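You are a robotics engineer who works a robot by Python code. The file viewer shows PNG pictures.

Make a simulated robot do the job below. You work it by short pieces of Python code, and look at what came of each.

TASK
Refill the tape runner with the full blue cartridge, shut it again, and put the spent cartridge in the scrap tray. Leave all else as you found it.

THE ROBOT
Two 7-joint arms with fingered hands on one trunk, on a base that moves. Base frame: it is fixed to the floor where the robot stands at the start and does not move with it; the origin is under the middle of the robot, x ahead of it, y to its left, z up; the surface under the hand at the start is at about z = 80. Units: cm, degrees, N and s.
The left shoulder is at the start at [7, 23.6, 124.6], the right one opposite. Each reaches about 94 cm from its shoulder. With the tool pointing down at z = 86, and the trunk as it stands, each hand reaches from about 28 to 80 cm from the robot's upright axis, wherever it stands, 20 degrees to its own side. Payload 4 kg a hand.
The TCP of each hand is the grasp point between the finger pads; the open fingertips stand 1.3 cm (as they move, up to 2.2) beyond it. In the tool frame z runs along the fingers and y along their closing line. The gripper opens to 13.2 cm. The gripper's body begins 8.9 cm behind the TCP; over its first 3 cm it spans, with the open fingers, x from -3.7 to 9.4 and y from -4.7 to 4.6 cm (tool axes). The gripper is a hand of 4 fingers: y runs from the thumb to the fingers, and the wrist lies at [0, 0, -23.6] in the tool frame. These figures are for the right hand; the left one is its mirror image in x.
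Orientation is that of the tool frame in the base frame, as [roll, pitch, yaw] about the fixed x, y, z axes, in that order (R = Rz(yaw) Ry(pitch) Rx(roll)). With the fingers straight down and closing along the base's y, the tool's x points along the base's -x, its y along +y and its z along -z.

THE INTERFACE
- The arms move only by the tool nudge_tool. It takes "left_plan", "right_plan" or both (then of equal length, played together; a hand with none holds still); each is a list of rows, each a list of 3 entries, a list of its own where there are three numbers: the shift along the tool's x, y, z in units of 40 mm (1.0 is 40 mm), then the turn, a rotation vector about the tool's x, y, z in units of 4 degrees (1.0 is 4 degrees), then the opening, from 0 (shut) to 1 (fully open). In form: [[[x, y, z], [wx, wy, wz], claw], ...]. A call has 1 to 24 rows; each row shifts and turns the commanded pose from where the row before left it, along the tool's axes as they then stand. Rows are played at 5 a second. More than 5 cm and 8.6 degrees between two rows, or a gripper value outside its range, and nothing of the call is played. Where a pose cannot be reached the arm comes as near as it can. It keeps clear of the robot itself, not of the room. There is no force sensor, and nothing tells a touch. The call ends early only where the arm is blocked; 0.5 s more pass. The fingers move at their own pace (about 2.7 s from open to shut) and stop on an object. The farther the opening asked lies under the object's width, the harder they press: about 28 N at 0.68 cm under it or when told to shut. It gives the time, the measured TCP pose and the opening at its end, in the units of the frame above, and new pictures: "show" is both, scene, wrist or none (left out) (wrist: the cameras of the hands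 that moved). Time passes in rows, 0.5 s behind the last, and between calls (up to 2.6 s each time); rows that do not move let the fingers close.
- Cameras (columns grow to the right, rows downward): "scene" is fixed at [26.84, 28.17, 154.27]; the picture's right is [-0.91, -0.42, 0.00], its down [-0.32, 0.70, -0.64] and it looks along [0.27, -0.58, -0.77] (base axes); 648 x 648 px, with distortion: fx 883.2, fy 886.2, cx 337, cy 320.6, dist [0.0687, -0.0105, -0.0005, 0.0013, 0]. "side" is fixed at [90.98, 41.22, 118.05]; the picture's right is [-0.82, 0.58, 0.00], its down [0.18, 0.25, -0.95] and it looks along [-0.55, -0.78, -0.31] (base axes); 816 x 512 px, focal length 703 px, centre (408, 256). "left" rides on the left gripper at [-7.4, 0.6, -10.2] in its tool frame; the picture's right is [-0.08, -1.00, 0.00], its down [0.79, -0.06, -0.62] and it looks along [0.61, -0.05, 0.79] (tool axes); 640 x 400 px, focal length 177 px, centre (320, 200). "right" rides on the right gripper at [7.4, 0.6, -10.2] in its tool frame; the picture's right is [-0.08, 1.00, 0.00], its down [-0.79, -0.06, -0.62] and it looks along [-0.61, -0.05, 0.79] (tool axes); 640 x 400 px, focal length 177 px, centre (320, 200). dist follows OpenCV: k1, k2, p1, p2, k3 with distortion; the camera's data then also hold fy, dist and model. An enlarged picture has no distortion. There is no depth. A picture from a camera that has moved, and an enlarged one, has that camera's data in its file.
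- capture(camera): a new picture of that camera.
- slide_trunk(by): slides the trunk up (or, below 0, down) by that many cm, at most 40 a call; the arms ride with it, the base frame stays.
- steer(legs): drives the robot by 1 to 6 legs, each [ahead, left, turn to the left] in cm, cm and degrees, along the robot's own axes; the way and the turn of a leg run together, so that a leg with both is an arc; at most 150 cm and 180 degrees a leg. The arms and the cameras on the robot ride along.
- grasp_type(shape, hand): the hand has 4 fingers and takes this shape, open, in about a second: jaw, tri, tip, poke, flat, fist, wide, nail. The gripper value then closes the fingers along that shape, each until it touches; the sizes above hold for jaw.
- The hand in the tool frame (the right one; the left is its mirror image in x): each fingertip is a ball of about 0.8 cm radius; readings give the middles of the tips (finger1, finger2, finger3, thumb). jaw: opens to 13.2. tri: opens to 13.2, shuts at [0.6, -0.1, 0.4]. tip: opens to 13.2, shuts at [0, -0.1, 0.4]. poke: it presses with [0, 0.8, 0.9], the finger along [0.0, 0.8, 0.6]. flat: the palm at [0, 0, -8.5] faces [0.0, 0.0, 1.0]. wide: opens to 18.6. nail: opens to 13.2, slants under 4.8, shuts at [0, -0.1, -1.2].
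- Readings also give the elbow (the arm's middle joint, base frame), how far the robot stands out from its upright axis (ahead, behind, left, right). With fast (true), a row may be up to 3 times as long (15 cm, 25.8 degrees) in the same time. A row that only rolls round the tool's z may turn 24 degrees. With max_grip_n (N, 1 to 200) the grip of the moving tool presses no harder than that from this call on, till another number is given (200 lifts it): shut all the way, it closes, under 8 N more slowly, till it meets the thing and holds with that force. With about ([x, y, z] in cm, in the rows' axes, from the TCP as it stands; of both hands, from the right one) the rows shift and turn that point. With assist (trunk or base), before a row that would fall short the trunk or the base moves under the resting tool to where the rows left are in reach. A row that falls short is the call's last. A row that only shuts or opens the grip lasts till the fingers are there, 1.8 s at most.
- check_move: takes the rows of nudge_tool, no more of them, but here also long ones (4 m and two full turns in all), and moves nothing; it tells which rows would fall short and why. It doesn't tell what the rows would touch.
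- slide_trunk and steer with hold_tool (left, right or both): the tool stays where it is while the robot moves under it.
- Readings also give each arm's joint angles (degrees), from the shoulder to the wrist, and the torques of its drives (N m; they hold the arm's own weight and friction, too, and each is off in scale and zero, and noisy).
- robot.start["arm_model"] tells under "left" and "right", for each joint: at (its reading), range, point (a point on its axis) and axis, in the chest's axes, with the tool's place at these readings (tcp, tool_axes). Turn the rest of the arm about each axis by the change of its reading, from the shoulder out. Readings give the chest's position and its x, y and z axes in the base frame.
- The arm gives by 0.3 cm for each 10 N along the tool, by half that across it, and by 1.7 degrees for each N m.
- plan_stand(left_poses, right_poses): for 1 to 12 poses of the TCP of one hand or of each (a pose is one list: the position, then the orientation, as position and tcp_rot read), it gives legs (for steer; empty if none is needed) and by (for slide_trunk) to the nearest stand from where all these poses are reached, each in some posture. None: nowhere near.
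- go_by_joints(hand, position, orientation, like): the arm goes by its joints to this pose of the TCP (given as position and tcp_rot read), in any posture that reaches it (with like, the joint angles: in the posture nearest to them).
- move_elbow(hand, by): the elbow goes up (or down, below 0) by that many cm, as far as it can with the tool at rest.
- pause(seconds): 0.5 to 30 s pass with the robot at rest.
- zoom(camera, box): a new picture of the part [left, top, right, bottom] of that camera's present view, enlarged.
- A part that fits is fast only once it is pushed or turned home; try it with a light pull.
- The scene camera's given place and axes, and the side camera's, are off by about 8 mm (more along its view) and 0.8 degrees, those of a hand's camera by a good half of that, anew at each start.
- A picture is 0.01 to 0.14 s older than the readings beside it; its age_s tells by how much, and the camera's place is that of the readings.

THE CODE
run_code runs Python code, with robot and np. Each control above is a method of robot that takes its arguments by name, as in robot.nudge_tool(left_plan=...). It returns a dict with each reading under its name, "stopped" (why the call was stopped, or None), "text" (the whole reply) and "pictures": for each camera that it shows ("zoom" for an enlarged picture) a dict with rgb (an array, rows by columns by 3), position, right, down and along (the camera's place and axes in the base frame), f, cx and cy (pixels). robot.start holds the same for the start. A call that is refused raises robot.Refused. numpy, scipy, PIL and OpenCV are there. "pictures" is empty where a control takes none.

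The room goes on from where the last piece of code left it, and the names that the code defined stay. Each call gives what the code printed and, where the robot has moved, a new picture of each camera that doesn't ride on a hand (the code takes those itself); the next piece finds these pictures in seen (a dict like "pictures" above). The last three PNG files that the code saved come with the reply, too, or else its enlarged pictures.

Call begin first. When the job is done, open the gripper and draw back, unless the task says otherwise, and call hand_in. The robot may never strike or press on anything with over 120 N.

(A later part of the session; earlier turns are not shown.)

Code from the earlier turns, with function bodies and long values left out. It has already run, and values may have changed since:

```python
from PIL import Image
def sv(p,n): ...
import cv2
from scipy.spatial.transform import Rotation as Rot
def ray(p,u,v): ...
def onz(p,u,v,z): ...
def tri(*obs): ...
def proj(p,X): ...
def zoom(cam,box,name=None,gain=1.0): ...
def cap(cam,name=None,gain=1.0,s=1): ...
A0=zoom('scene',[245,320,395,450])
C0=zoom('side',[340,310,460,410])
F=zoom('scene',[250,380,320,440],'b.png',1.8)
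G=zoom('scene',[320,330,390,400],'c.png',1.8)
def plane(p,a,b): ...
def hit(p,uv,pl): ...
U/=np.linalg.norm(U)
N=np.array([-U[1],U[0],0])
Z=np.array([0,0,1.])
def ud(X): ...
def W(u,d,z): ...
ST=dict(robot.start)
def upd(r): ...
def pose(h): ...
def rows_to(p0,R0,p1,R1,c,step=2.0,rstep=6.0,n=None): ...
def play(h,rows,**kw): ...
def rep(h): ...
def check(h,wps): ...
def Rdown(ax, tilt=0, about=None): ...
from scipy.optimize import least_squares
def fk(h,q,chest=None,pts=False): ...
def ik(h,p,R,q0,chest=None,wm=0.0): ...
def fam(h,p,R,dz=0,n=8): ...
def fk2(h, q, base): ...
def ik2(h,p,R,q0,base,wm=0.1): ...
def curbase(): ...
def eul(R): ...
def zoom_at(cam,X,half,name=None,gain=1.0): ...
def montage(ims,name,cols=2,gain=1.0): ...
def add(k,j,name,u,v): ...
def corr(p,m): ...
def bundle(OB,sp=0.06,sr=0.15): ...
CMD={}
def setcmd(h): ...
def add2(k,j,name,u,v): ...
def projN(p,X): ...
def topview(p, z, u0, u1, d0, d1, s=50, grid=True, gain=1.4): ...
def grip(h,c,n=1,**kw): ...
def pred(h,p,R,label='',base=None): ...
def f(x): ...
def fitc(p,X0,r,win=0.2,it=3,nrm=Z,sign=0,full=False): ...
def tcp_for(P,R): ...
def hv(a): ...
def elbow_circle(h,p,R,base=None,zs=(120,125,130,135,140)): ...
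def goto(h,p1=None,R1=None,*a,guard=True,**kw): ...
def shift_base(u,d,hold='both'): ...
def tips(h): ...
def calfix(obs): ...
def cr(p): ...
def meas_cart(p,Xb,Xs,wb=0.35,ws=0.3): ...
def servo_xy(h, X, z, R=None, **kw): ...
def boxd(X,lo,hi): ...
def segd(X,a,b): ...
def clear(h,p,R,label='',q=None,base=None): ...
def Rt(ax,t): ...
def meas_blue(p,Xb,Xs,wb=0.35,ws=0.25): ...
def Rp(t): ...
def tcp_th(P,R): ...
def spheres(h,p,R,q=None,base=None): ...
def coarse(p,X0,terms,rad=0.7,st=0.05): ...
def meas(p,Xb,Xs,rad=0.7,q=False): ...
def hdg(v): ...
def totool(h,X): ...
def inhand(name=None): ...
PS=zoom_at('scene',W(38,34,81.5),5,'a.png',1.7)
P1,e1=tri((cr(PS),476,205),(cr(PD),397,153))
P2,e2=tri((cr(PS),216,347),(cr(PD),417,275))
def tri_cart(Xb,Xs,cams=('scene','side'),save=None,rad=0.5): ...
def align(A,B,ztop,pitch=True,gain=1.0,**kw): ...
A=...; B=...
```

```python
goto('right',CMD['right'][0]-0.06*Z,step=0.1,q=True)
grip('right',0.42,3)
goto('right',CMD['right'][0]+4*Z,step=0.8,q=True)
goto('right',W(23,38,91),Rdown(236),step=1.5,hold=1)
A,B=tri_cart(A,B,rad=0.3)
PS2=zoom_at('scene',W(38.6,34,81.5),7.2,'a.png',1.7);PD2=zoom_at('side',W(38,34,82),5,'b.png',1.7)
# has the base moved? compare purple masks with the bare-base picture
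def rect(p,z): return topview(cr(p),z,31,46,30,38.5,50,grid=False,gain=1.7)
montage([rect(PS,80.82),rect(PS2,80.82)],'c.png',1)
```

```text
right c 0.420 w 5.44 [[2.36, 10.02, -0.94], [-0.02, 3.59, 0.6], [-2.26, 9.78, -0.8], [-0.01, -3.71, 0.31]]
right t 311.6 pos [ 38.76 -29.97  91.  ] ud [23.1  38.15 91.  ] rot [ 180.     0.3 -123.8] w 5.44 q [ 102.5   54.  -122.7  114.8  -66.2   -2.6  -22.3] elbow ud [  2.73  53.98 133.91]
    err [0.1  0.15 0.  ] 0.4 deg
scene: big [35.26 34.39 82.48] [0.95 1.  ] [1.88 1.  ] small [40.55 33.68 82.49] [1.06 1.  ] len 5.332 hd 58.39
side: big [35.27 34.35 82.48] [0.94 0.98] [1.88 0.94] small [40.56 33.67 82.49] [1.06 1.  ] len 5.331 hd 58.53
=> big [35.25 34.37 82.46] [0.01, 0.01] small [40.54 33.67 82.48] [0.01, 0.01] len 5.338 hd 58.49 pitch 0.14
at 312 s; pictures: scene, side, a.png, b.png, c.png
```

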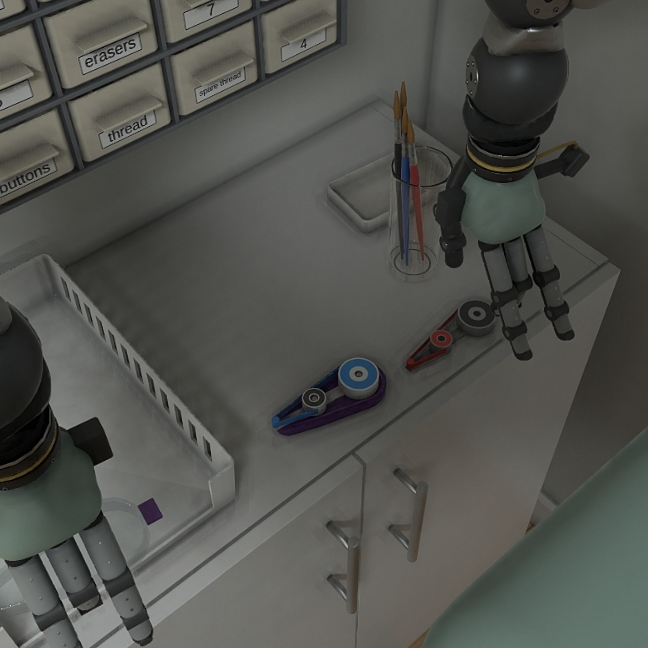

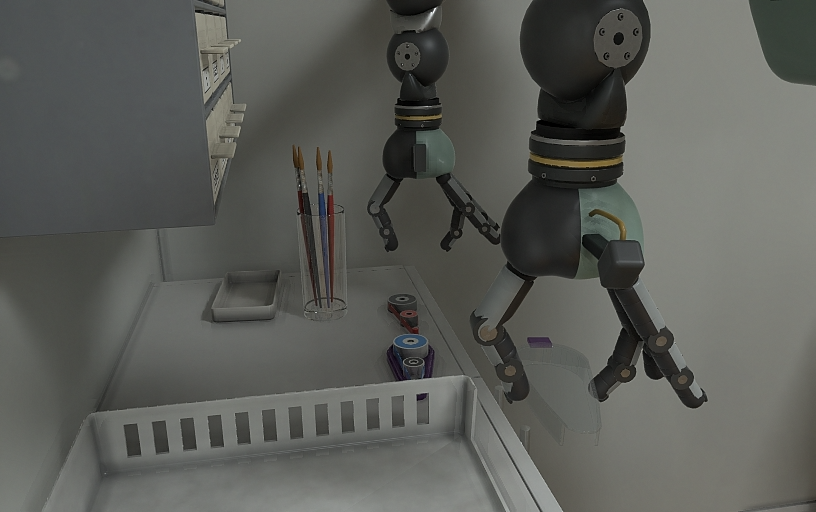

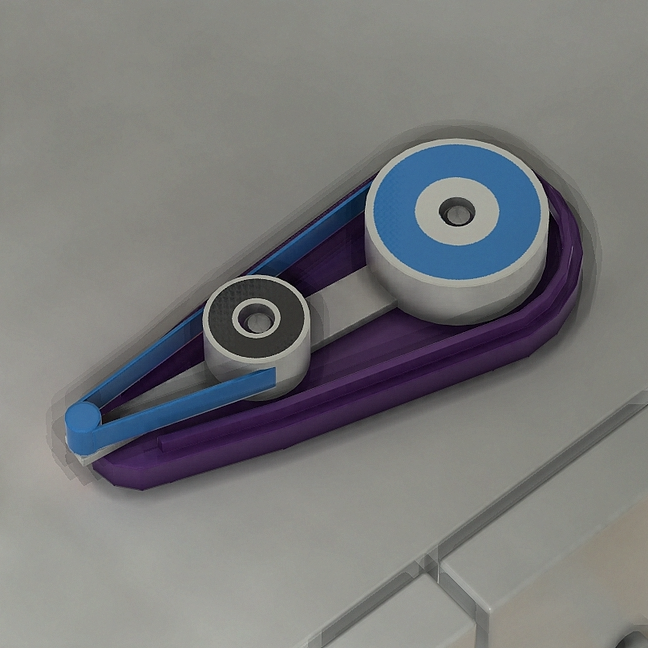

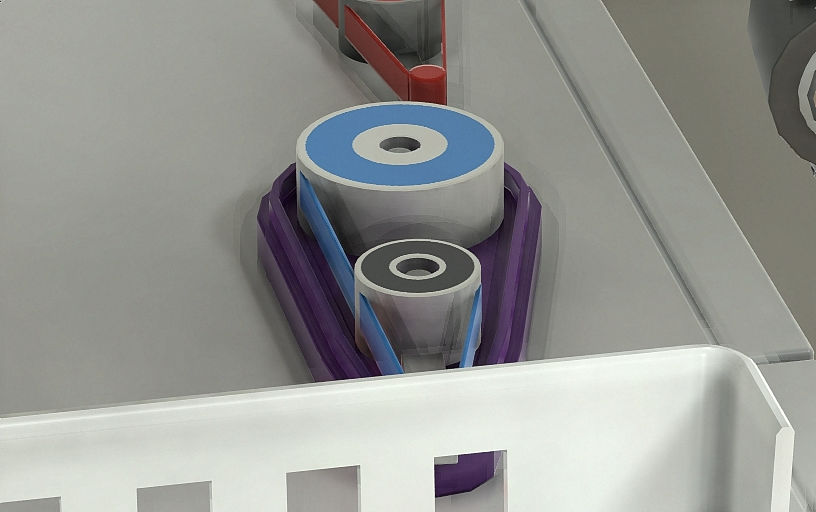

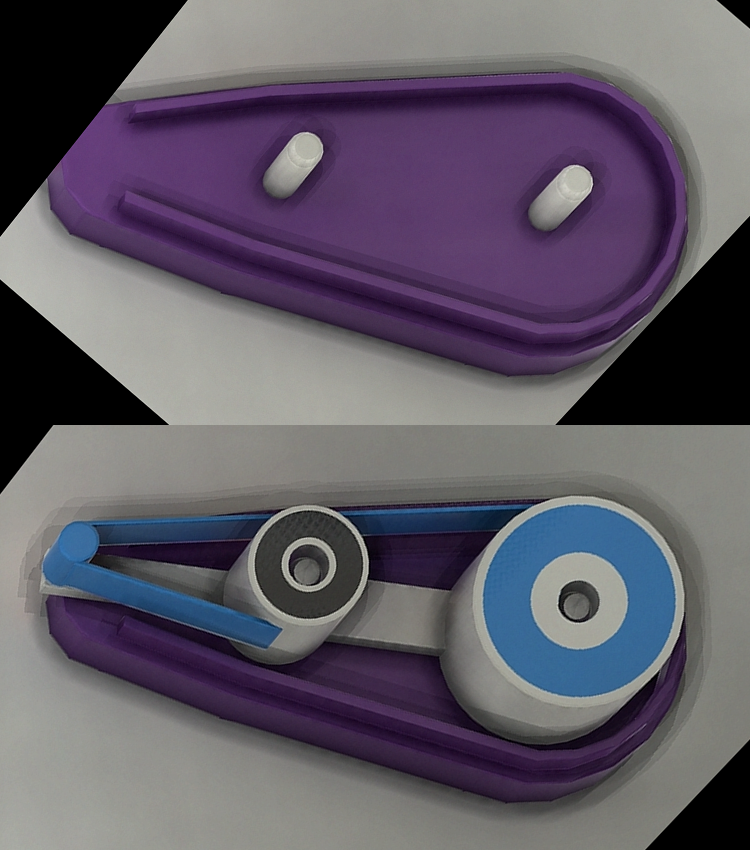

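```python
O_=W(35.21,34.38,0);HB=58.9;A_=hv(HB);B_=hv(HB+90)
Rc=Rdown(HB+180)
goto('left',W(50,35,93),Rc,step=2,q=True)
goto('left',tcp_for(O_+3.05*A_+89*Z,Rc),Rc,step=1.5,q=True)
goto('left',tcp_for(O_+3.05*A_+84.5*Z,Rc),Rc,step=0.7,hold=2)
KS=zoom_at('scene',O_+2.8*A_+84*Z,8.2,'a.png',1.8);KD=zoom_at('side',O_+3*A_+83.5*Z,5,'b.png',1.8)
KL=zoom_at('left',O_+4*A_+84.5*Z,14);KR=zoom_at('right',O_+0*A_+84*Z,8);montage([KL,KR],'c.png',1,1.5)
```

```text
left t 318.6 pos [ 48.55 -17.76  84.99] ud [38.24 34.18 84.99] rot [-180.    -0.1 -121.2] w 4.22 q [  88.8  -17.9 -118.9   63.2  -63.4   11.2  -12.8] elbow ud [ 62.62  44.05 128.44]
    err [-0.01  0.1   0.03] 0.1 deg
at 319 s; pictures: scene, side, a.png, b.png, c.png
```

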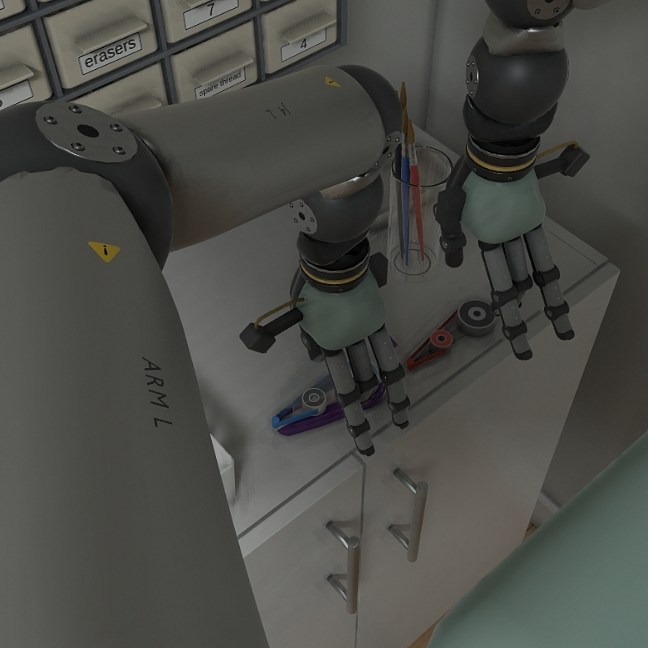

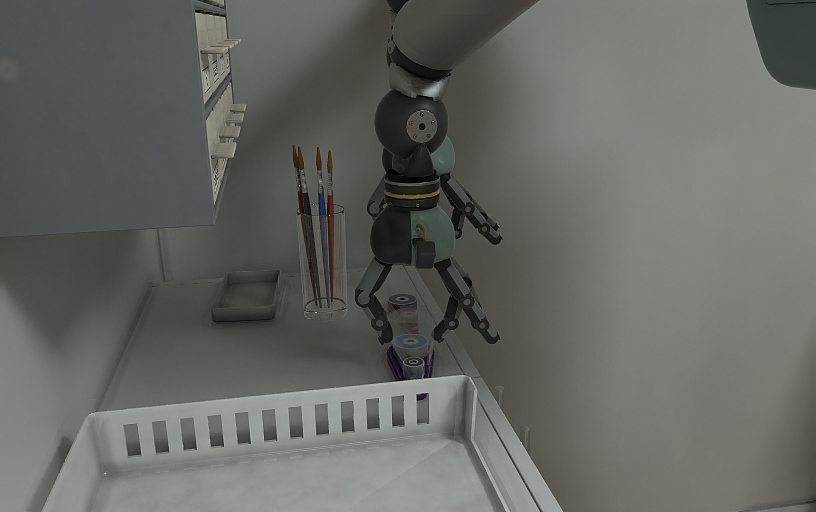

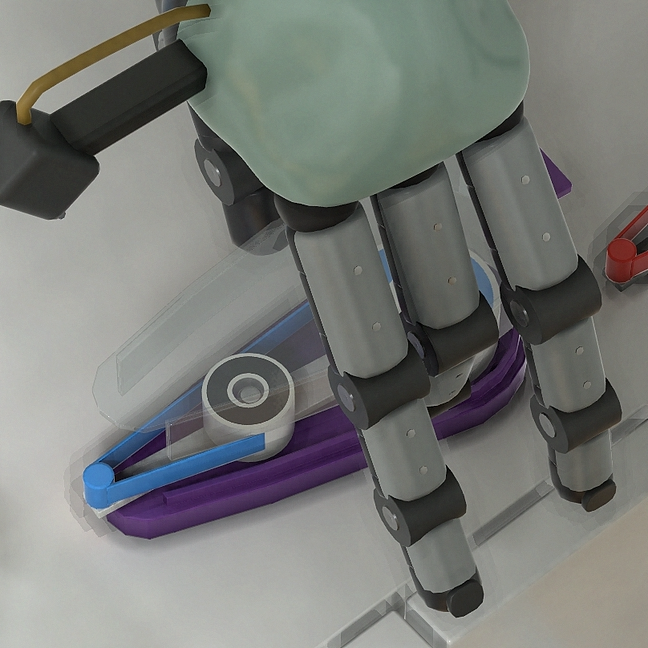

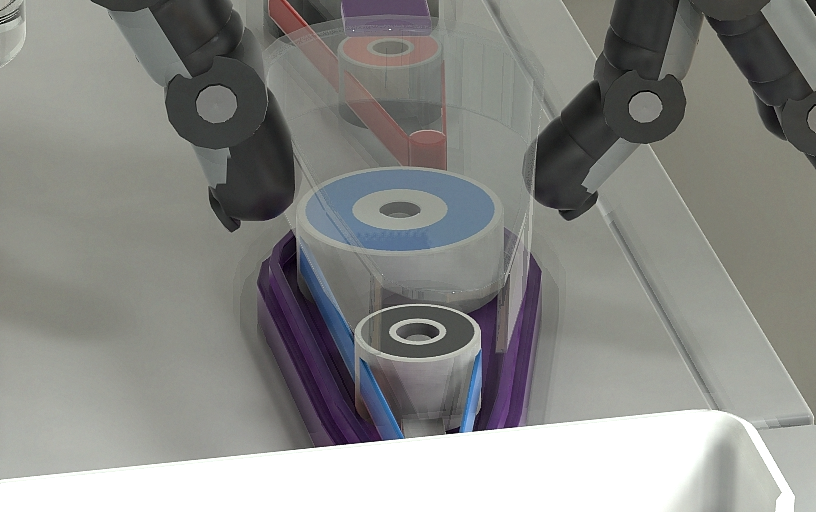

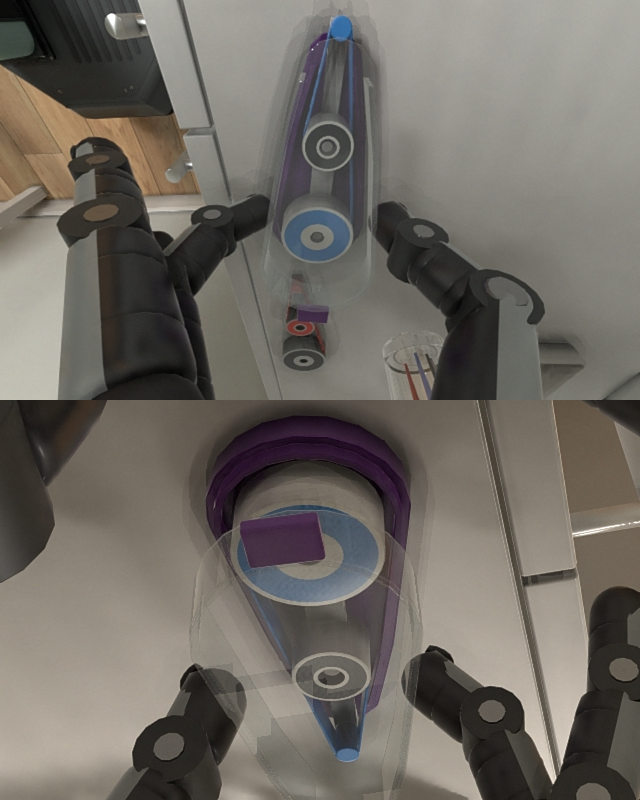

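```python
def enh(p,box,s=3,lo=None,hi=None):
    im=np.asarray(p['rgb'])[box[1]:box[3],box[0]:box[2]].astype(float)
    lo=np.percentile(im,1) if lo is None else lo;hi=np.percentile(im,99) if hi is None else hi
    return cv2.resize(np.clip((im-lo)/(hi-lo)*255,0,255).astype('uint8'),None,fx=s,fy=s,interpolation=cv2.INTER_CUBIC)
def cover_views(dz):
    global KS1,KS2,KD
    KS1=zoom_at('scene',O_+8*A_+(82+dz)*Z,5);KS2=zoom_at('scene',O_-3*A_+(82.6+dz)*Z,5);KD=zoom_at('side',O_+3*A_+(82+dz)*Z,5)
    montage([enh(KS1,(174,174,474,474),2),enh(KS2,(174,174,474,474),2)],'a.png',2)
    Image.fromarray(enh(KD,(208,0,608,512),2)).save('b.png')
cover_views(2.5)
# reference: the seated cover at the start
A0['cam']='scene';C0['cam']='side';F['cam']='scene';G['cam']='scene'
montage([enh(F,(50,150,400,500),2),enh(G,(300,0,648,348),2)],'c.png',2)
```

```text
at 319 s; pictures: a.png, b.png, c.png
```

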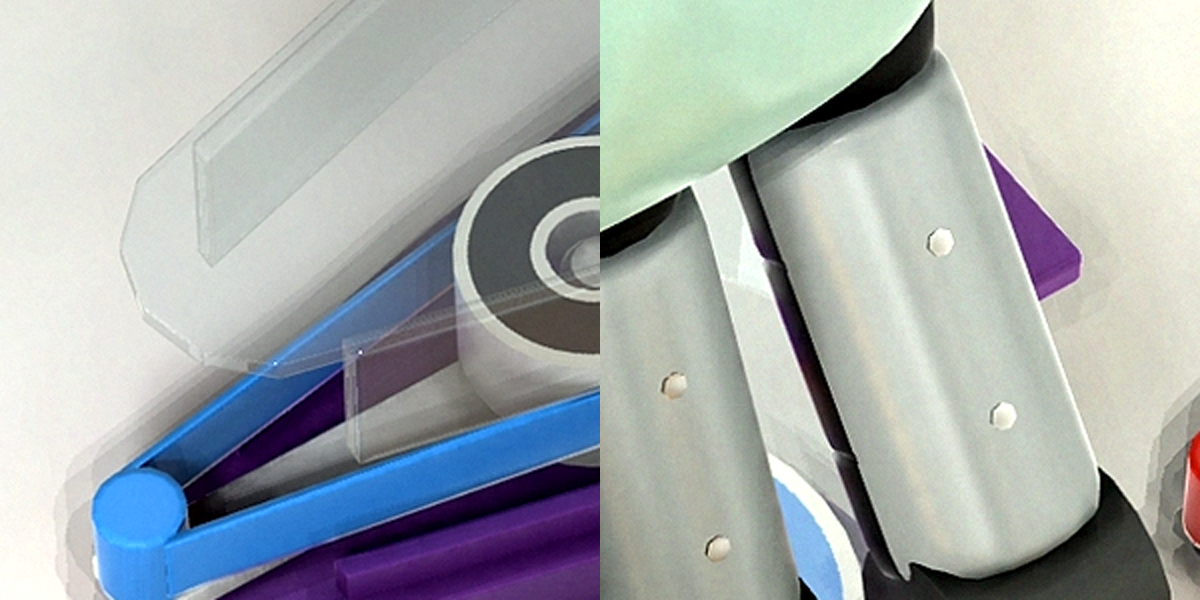

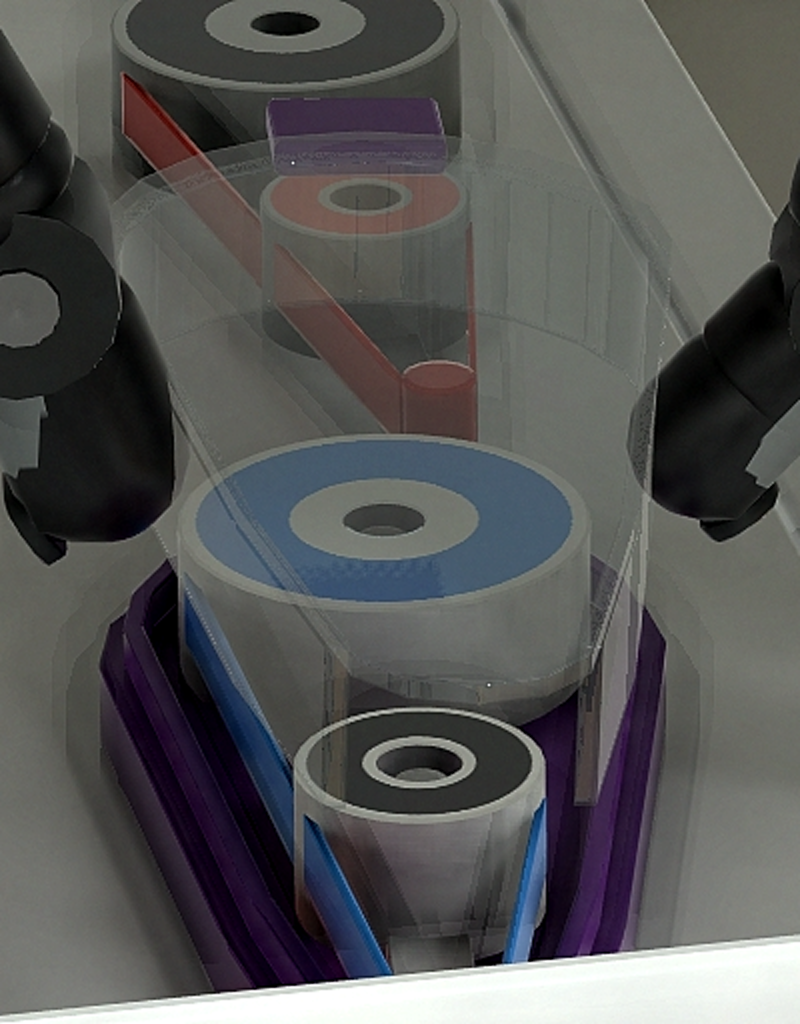

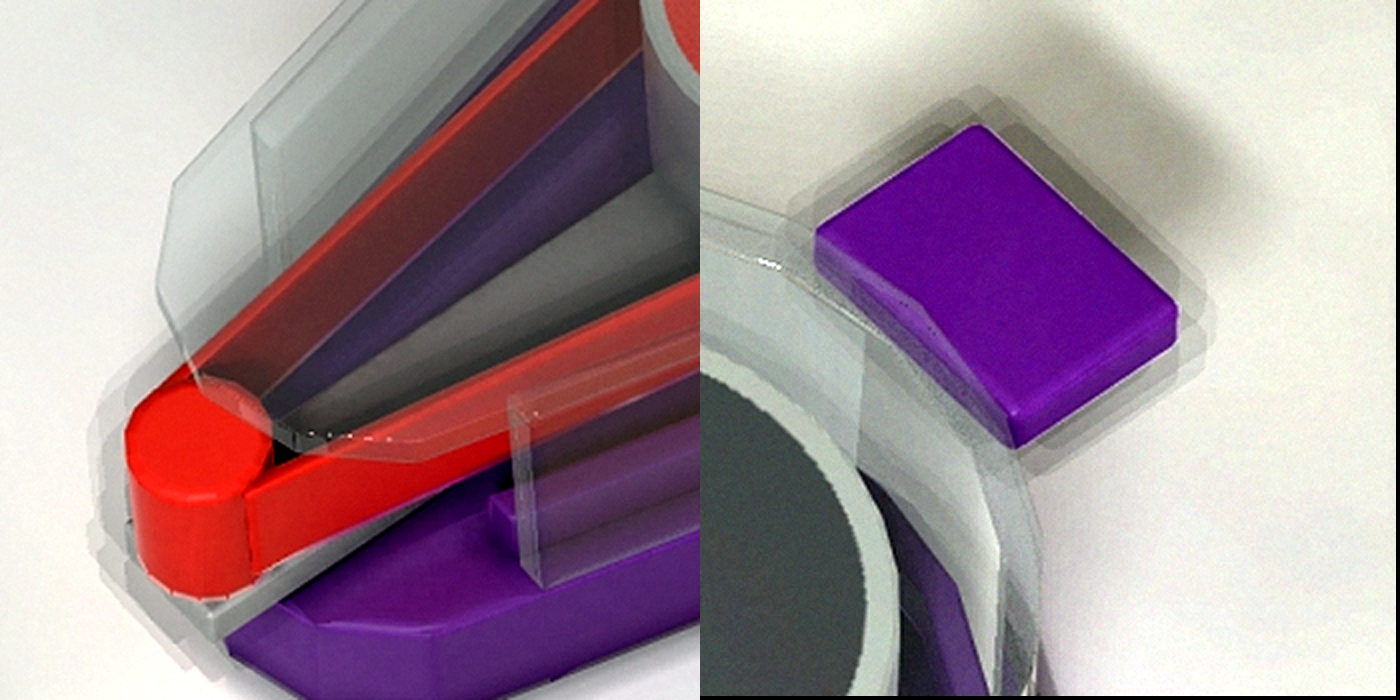

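```python
pb=onz(cr(G),212,313,82.22);ps=onz(cr(F),482,149,82.22);h0=hdg(ps-pb);print(ud(pb),ud(ps),h0,np.linalg.norm(ps-pb))
def loc0(X): v=X-pb;return np.array([v@hv(h0),v@hv(h0+90),X[2]])
t1=tri((cr(G),439,62),(cr(C0),314,95));t2=tri((cr(G),538.5,152),(cr(C0),387,91));k0=onz(cr(F),321.5,444,80.80)
print(loc0(t1[0]),t1[1],loc0(t2[0]),t2[1],loc0(k0))
MOD={'t1':loc0(t1[0]),'t2':loc0(t2[0]),'k':loc0(k0)}
# far wall, inner bottom corner & top plate corners seen in the scene picture
MOD['n1']=loc0(onz(cr(F),172/2+50,183/2+150,82.72));MOD['n2']=loc0(onz(cr(F),157/2+50,294/2+150,82.72));print(MOD)
def locB(X): v=X-O_;return np.array([v@A_,v@B_,X[2]])
kk=tri((cr(KS1),354,405.5),(cr(KD),505,402.5));tt=tri((cr(KS2),414.5,300.5),(cr(KD),426.5,49))
print('k',locB(kk[0])-MOD['k'],kk[1],'t2',locB(tt[0])-MOD['t2'],tt[1])
def cover_fit(obs):
    c0=np.array([3.05,0,82.0]);Bm=np.c_[A_,B_,Z]
    def Xw(x,m): return O_+Bm@(Rot.from_rotvec(x[3:],degrees=True).as_matrix()@(m-c0)+c0+x[:3])
    def f(x): return np.concatenate([proj(cr(p),Xw(x,MOD[n_]))-[u,v] for p,n_,u,v in obs])
    s=least_squares(f,[0,0,2,0,0,0]);print('shift',s.x[:3],'roll,pitch,yaw',s.x[3:],'res',np.round(s.fun,1));return s.x
xc=cover_fit([(KS1,'k',354,405.5),(KD,'k',505,402.5),(KS2,'t2',414.5,300.5),(KD,'t2',426.5,49),(KD,'t1',342,49),(KS1,'n1',136/2+174,181/2+174),(KS1,'n2',120/2+174,252/2+174)])
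```

```text
[35.51 32.29 82.22] [40.82 32.18 82.22] 64.76484274165287 5.310870679217612
[-4.03 -0.85 82.66] [0.02, 0.02] [-4.02  0.87 82.65] [0.03, 0.03] [ 8.43  1.12 80.8 ]
{'t1': array([-4.03, -0.85, 82.66]), 't2': array([-4.02,  0.87, 82.65]), 'k': array([ 8.43,  1.12, 80.8 ]), 'n1': array([ 9.09, -1.11, 82.72]), 'n2': array([ 9.58, -0.59, 82.72])}
k [0.06 0.2  2.75] [0.01, 0.01] t2 [ 0.01 -0.02  2.66] [0.01, 0.01]
shift [0.06 0.11 2.74] roll,pitch,yaw [-1.42 -0.27  1.25] res [ 0.7 -0.4  0.2  0.7 -1.7  0.5 -0.4 -0.9  1.2  0.3  0.4 -0.8  0.3 -0. ]
at 319 s; pictures: none, as the robot has not moved
```

```python
def cover_move(x,target,**kw):
    Bm=np.c_[A_,B_,Z];c=O_+Bm@(np.array([3.05,0,82.0])+x[:3]);t=O_+Bm@(np.array([3.05,0,82.0])+target[:3])
    dR=Bm@Rot.from_rotvec(target[3:],degrees=True).as_matrix()@Rot.from_rotvec(x[3:],degrees=True).as_matrix().T@Bm.T
    pc,Rc=CMD['left'];goto('left',t+dR@(pc-c),dR@Rc,**kw)
cover_move(xc,np.array([-0.03,0,2.3,0,0,0]),step=0.2,rstep=0.5,q=True)
goto('left',CMD['left'][0]-1.45*Z,step=0.2,hold=2)
cover_views(0.85)
KR=zoom_at('right',O_-1*A_+82.5*Z,6,'c.png',1.6)
```

```text
left t 321.8 pos [ 48.47 -17.83  83.2 ] ud [38.14 34.22 83.2 ] rot [ 178.8   -0.4 -122.6] w 4.22 q [  84.   -19.  -118.7   57.1  -64.    10.4  -18.7] elbow ud [ 62.11  44.72 126.19]
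    err [0.   0.25 0.13] 0.4 deg
at 322 s; pictures: scene, side, a.png, b.png, c.png
```

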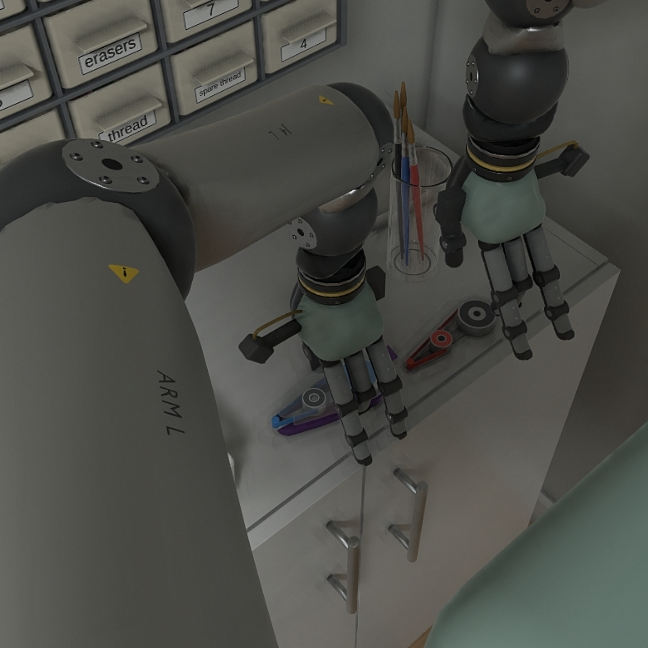

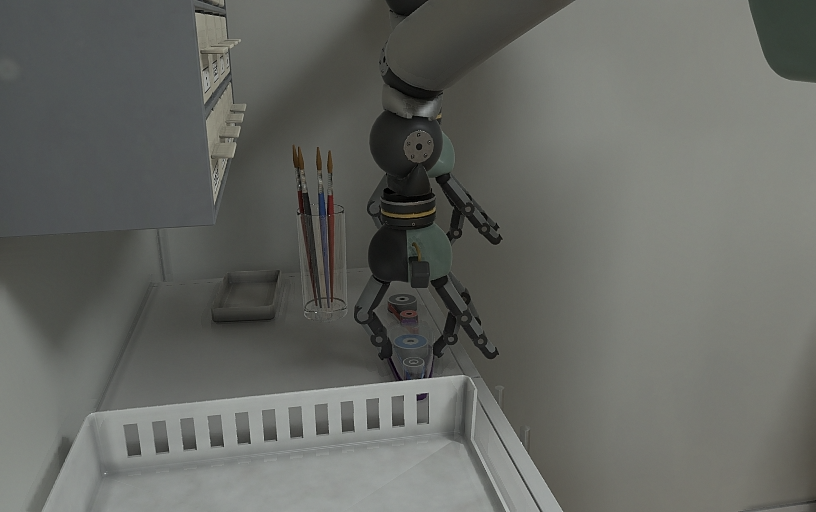

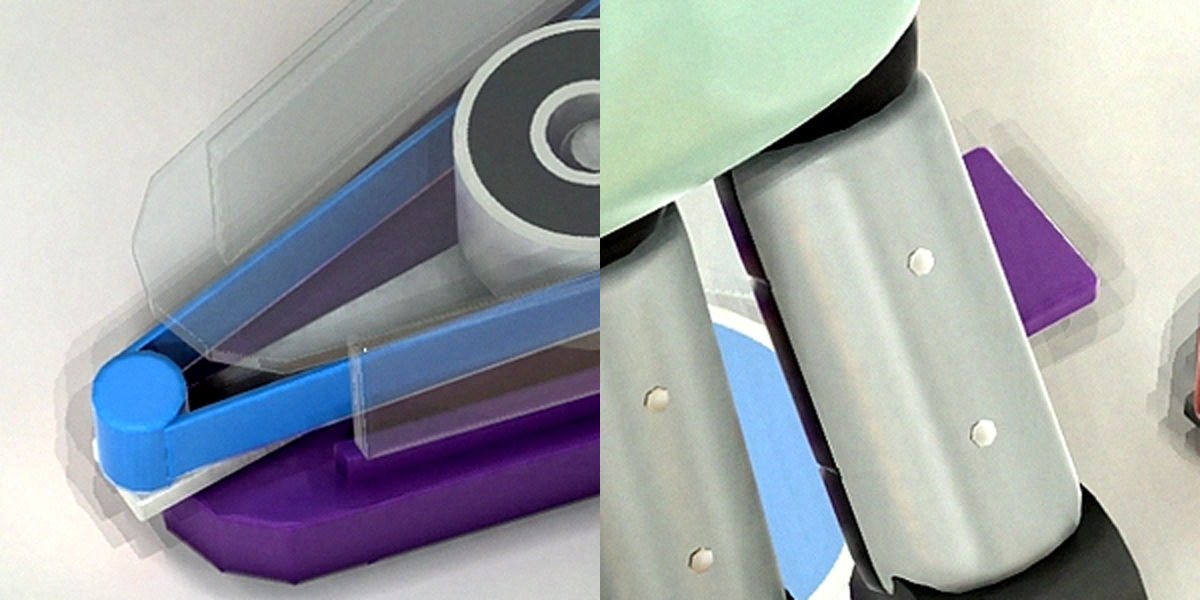

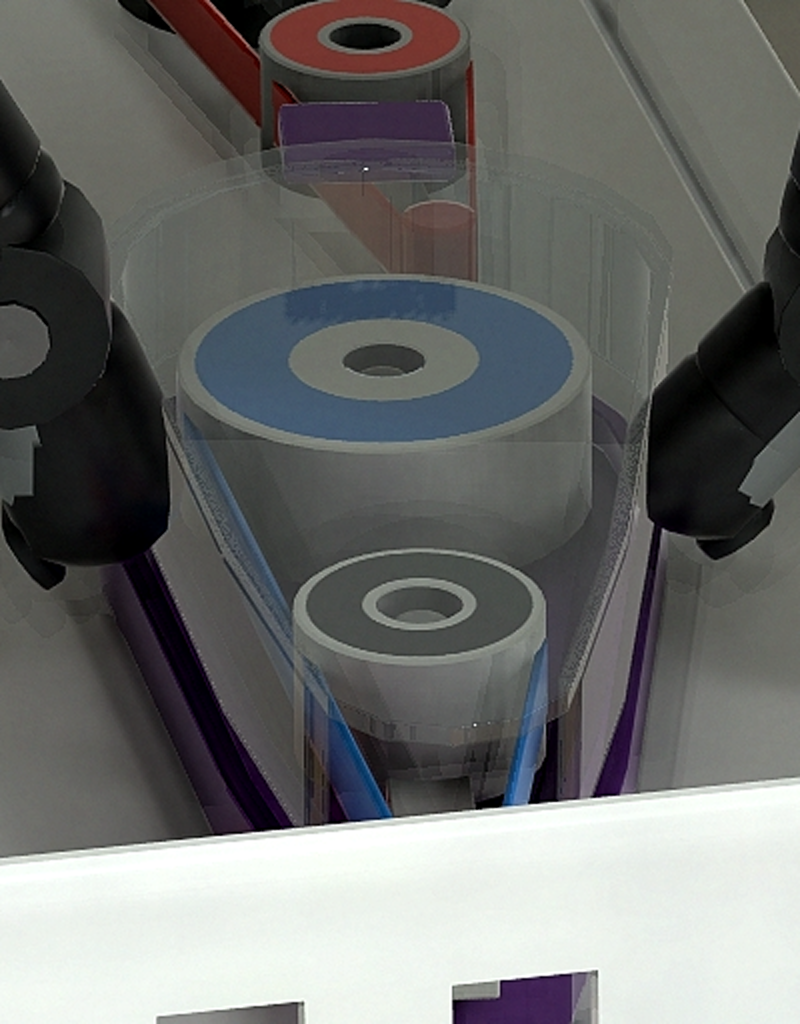

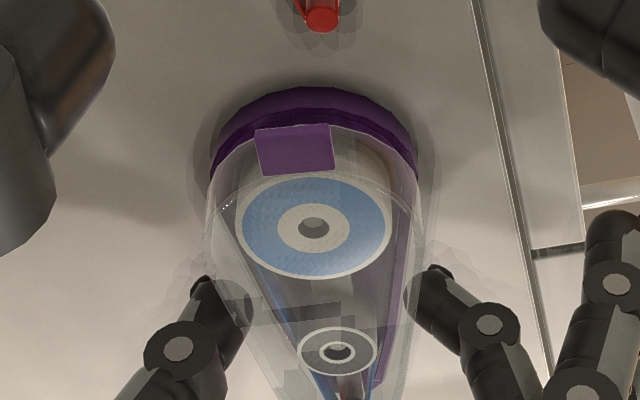

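```python
MOD['km']=MOD['k']+[0,0,0.9];MOD['kf']=MOD['km']*[1,-1,1]
def cover_fit(obs):
    c0=np.array([3.05,0,82.0]);Bm=np.c_[A_,B_,Z]
    def Xw(x,m): return O_+Bm@(Rot.from_rotvec(x[3:],degrees=True).as_matrix()@(m-c0)+c0+x[:3])
    def f(x):
        r=[]
        for p,n_,u,v in obs:
            e=proj(cr(p),Xw(x,MOD[n_]));r+=[e[0]-u]+([] if v is None else [e[1]-v])
        return np.array(r)
    s=least_squares(f,[0,0,1,0,0,0]);print('shift',s.x[:3],'roll,pitch,yaw',s.x[3:],'res',np.round(s.fun,1));return s.x
s1=lambda n_,u,v:(KS1,n_,u/2+174,v/2+174);s2=lambda n_,u,v:(KS2,n_,(u-600)/2+174,v/2+174);sd=lambda n_,u,v:(KD,n_,u/2+208,None if v is None else v/2)
xc=cover_fit([s1('k',366,459),s1('n1',149,179),s1('n2',131,246),s2('t2',1098,281),s2('t1',982,147),sd('t1',280,104),sd('t2',449,100),sd('km',583,None),sd('kf',306,None)])
```

```text
shift [-0.08  0.03  0.7 ] roll,pitch,yaw [-0.22  0.5  -0.6 ] res [ 0.8 -0.8 -0.1 -0.8 -0.3  1.1 -0.9 -0.8 -0.1 -0.8  2.   0.6  0.3  0.8
 -7.1  7. ]
at 322 s; pictures: none, as the robot has not moved
```

```python
cover_move(xc,np.array([-0.02,0,0.6,0,0,0]),step=0.1,rstep=0.3,q=True)
goto('left',CMD['left'][0]-0.6*Z,step=0.08,hold=2)
cover_views(0.0)
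KR=zoom_at('right',O_-1*A_+82*Z,6,'c.png',1.6);print(ST['left_fingertips'],ST['left_joint torques'])
```

```text
left t 324.7 pos [ 48.67 -17.86  82.46] ud [38.19 34.03 82.46] rot [ 178.4   -0.2 -122.2] w 4.22 q [  83.2  -19.6 -119.4   55.3  -64.    11.   -19.1] elbow ud [ 61.94  44.87 125.65]
    err [0.   0.09 0.09] 0.6 deg
[[-2.25, 8.62, 0.02], [0.03, 2.86, 0.52], [2.35, 7.8, 0.28], [0.03, -3.17, 0.25]] [19.87, -2.74, 3.68, -3.76, 0.02, 0.26, -0.28]
at 325 s; pictures: scene, side, a.png, b.png, c.png
```

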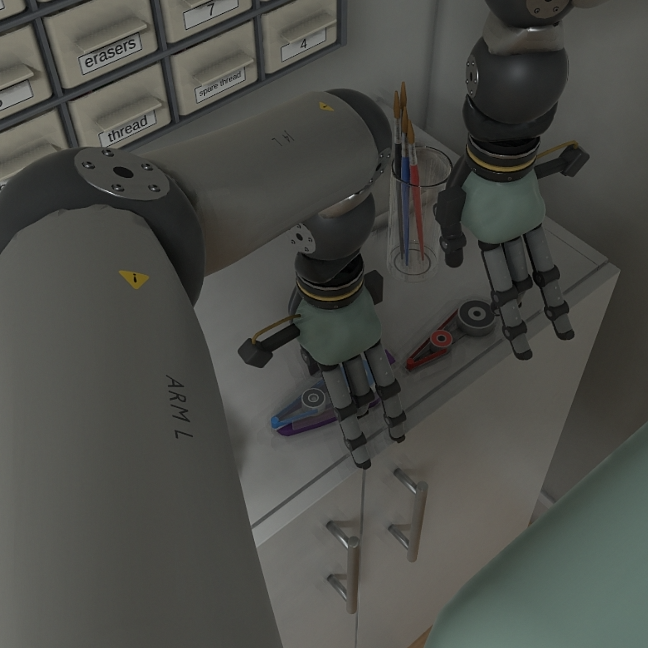

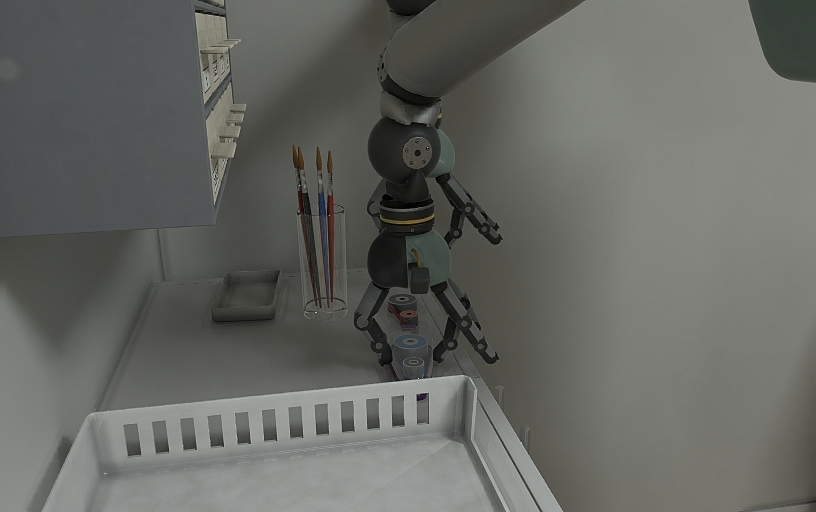

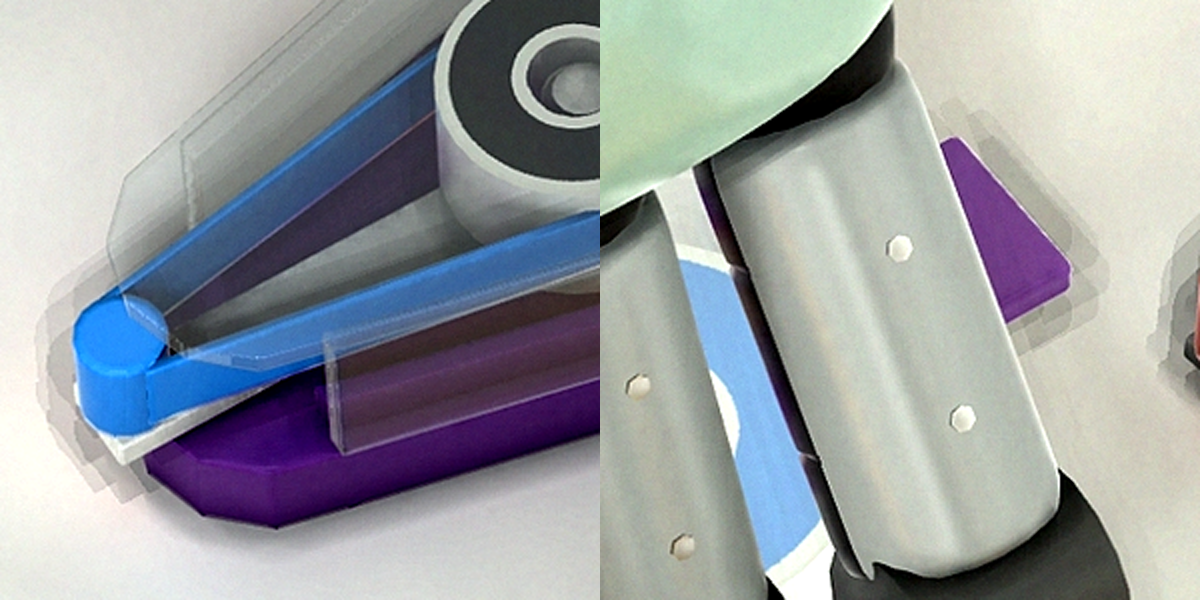

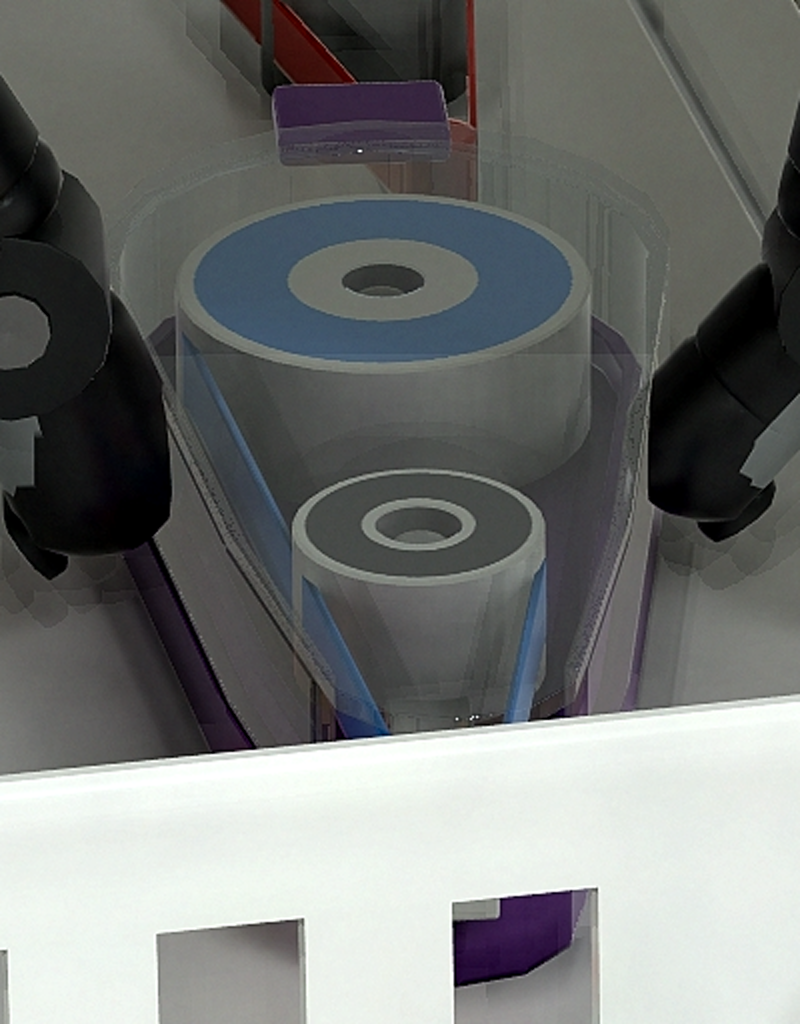

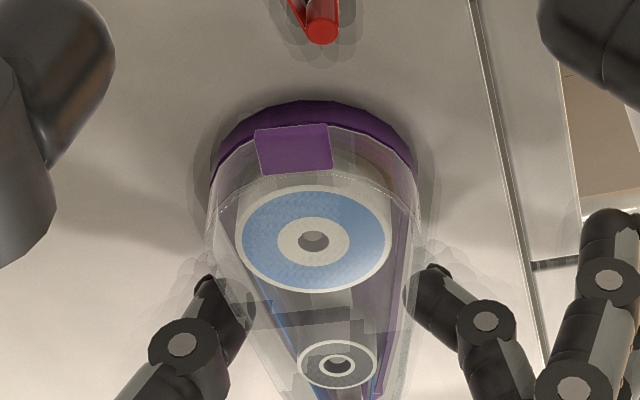

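```python
xc=cover_fit([s1('k',343,453),s1('n1',125,173),s1('n2',107,243),s2('t2',1071,267),s2('t1',955,137),sd('t1',274,87),sd('t2',443,81),sd('km',587,None),sd('kf',310,None)])
LZ0=CMD['left'][0].copy()
goto('left',LZ0-0.5*Z,step=0.08,hold=2);print(ST['left_fingertips'],ST['left_joint torques'])
cover_views(0.0)
KR=zoom_at('right',O_-1*A_+82*Z,6,'c.png',1.6)
```

```text
shift [0.09 0.   0.07] roll,pitch,yaw [ 0.33  0.37 -0.11] res [ 0.5 -1.1 -0.6  0.2 -0.5  0.5 -0.2 -0.1  0.3 -0.9  1.4  0.5 -0.4  0.6
 -6.9  7.3]
left t 326.7 pos [ 48.63 -17.85  82.38] ud [38.19 34.07 82.38] rot [ 178.4    0.2 -121.8] w 4.27 q [  82.8  -20.3 -119.7   54.1  -64.2   11.2  -19.2] elbow ud [ 61.71  45.2  125.58]
    err [-0.01  0.13  0.51] 0.1 deg
[[-2.25, 8.62, 0.02], [-0.03, 2.85, 0.51], [2.35, 7.8, 0.28], [0.03, -3.17, 0.25]] [16.46, -3.16, 1.84, -2.67, 0.2, 0.24, -0.19]
at 327 s; pictures: scene, side, a.png, b.png, c.png
```

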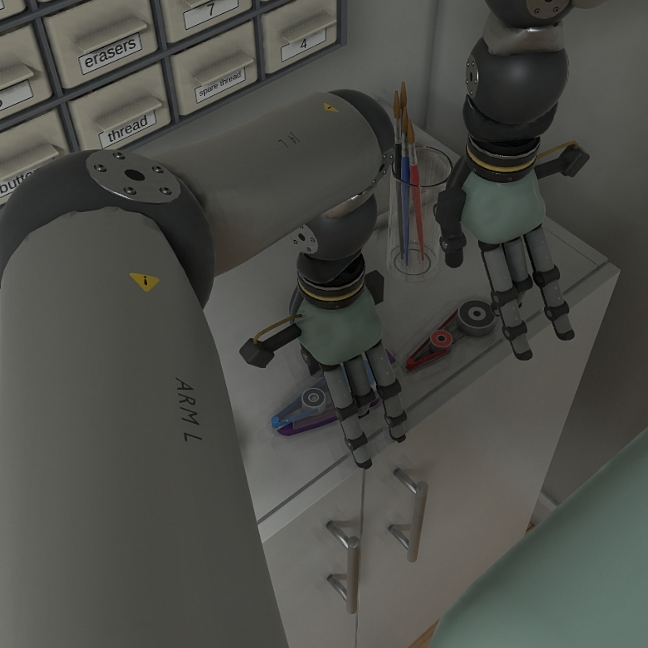

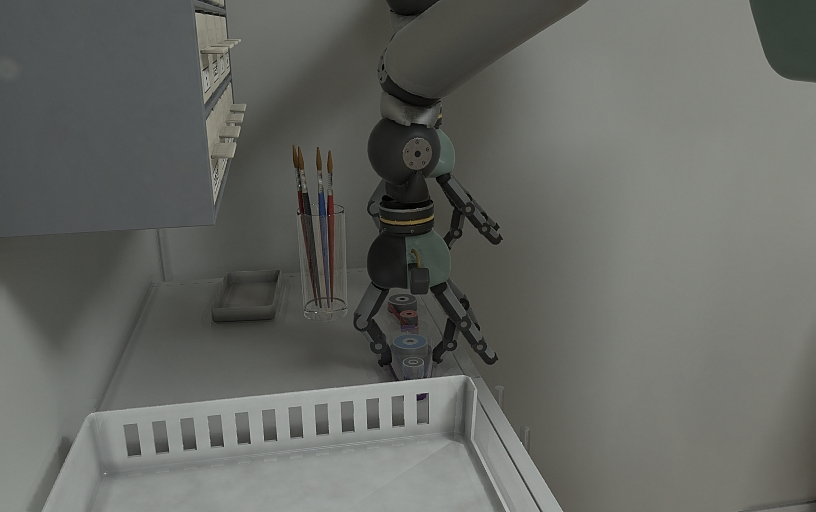

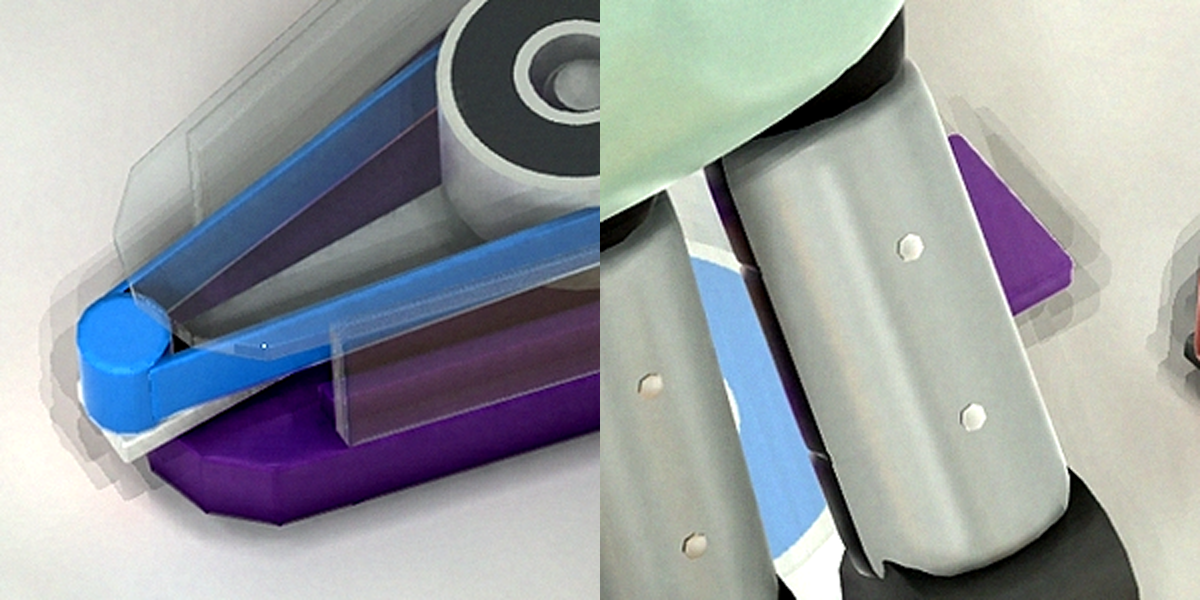

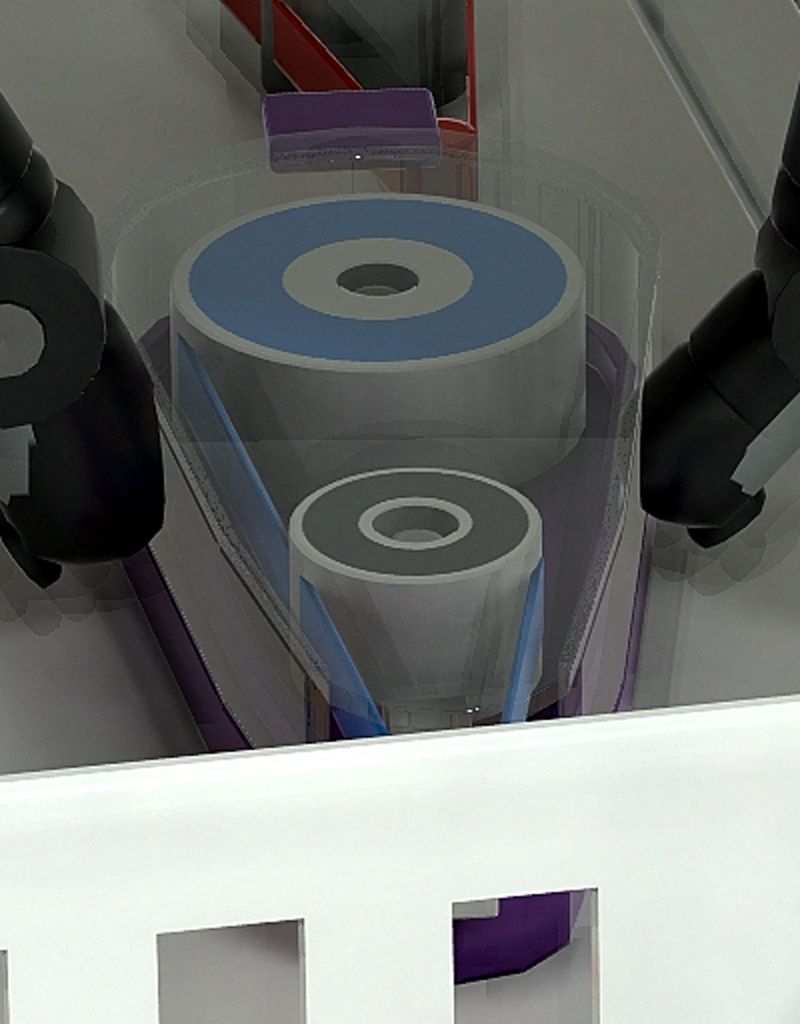

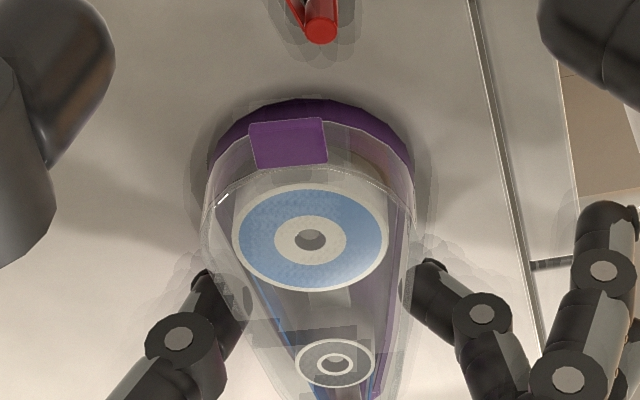

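```python
goto('left',LZ0+0.7*Z,step=0.1,hold=2)
cover_views(0.6)
KR=zoom_at('right',O_-1*A_+82*Z,6,'c.png',1.6)
```

```text
left t 329.6 pos [ 48.72 -17.79  83.08] ud [38.28 34.01 83.08] rot [ 178.4    0.2 -121.8] w 4.25 q [  83.8  -19.6 -118.9   55.6  -64.8   11.   -18.7] elbow ud [ 61.89  45.09 126.18]
    err [0.09 0.07 0.01] 0.1 deg
at 330 s; pictures: scene, side, a.png, b.png, c.png
```

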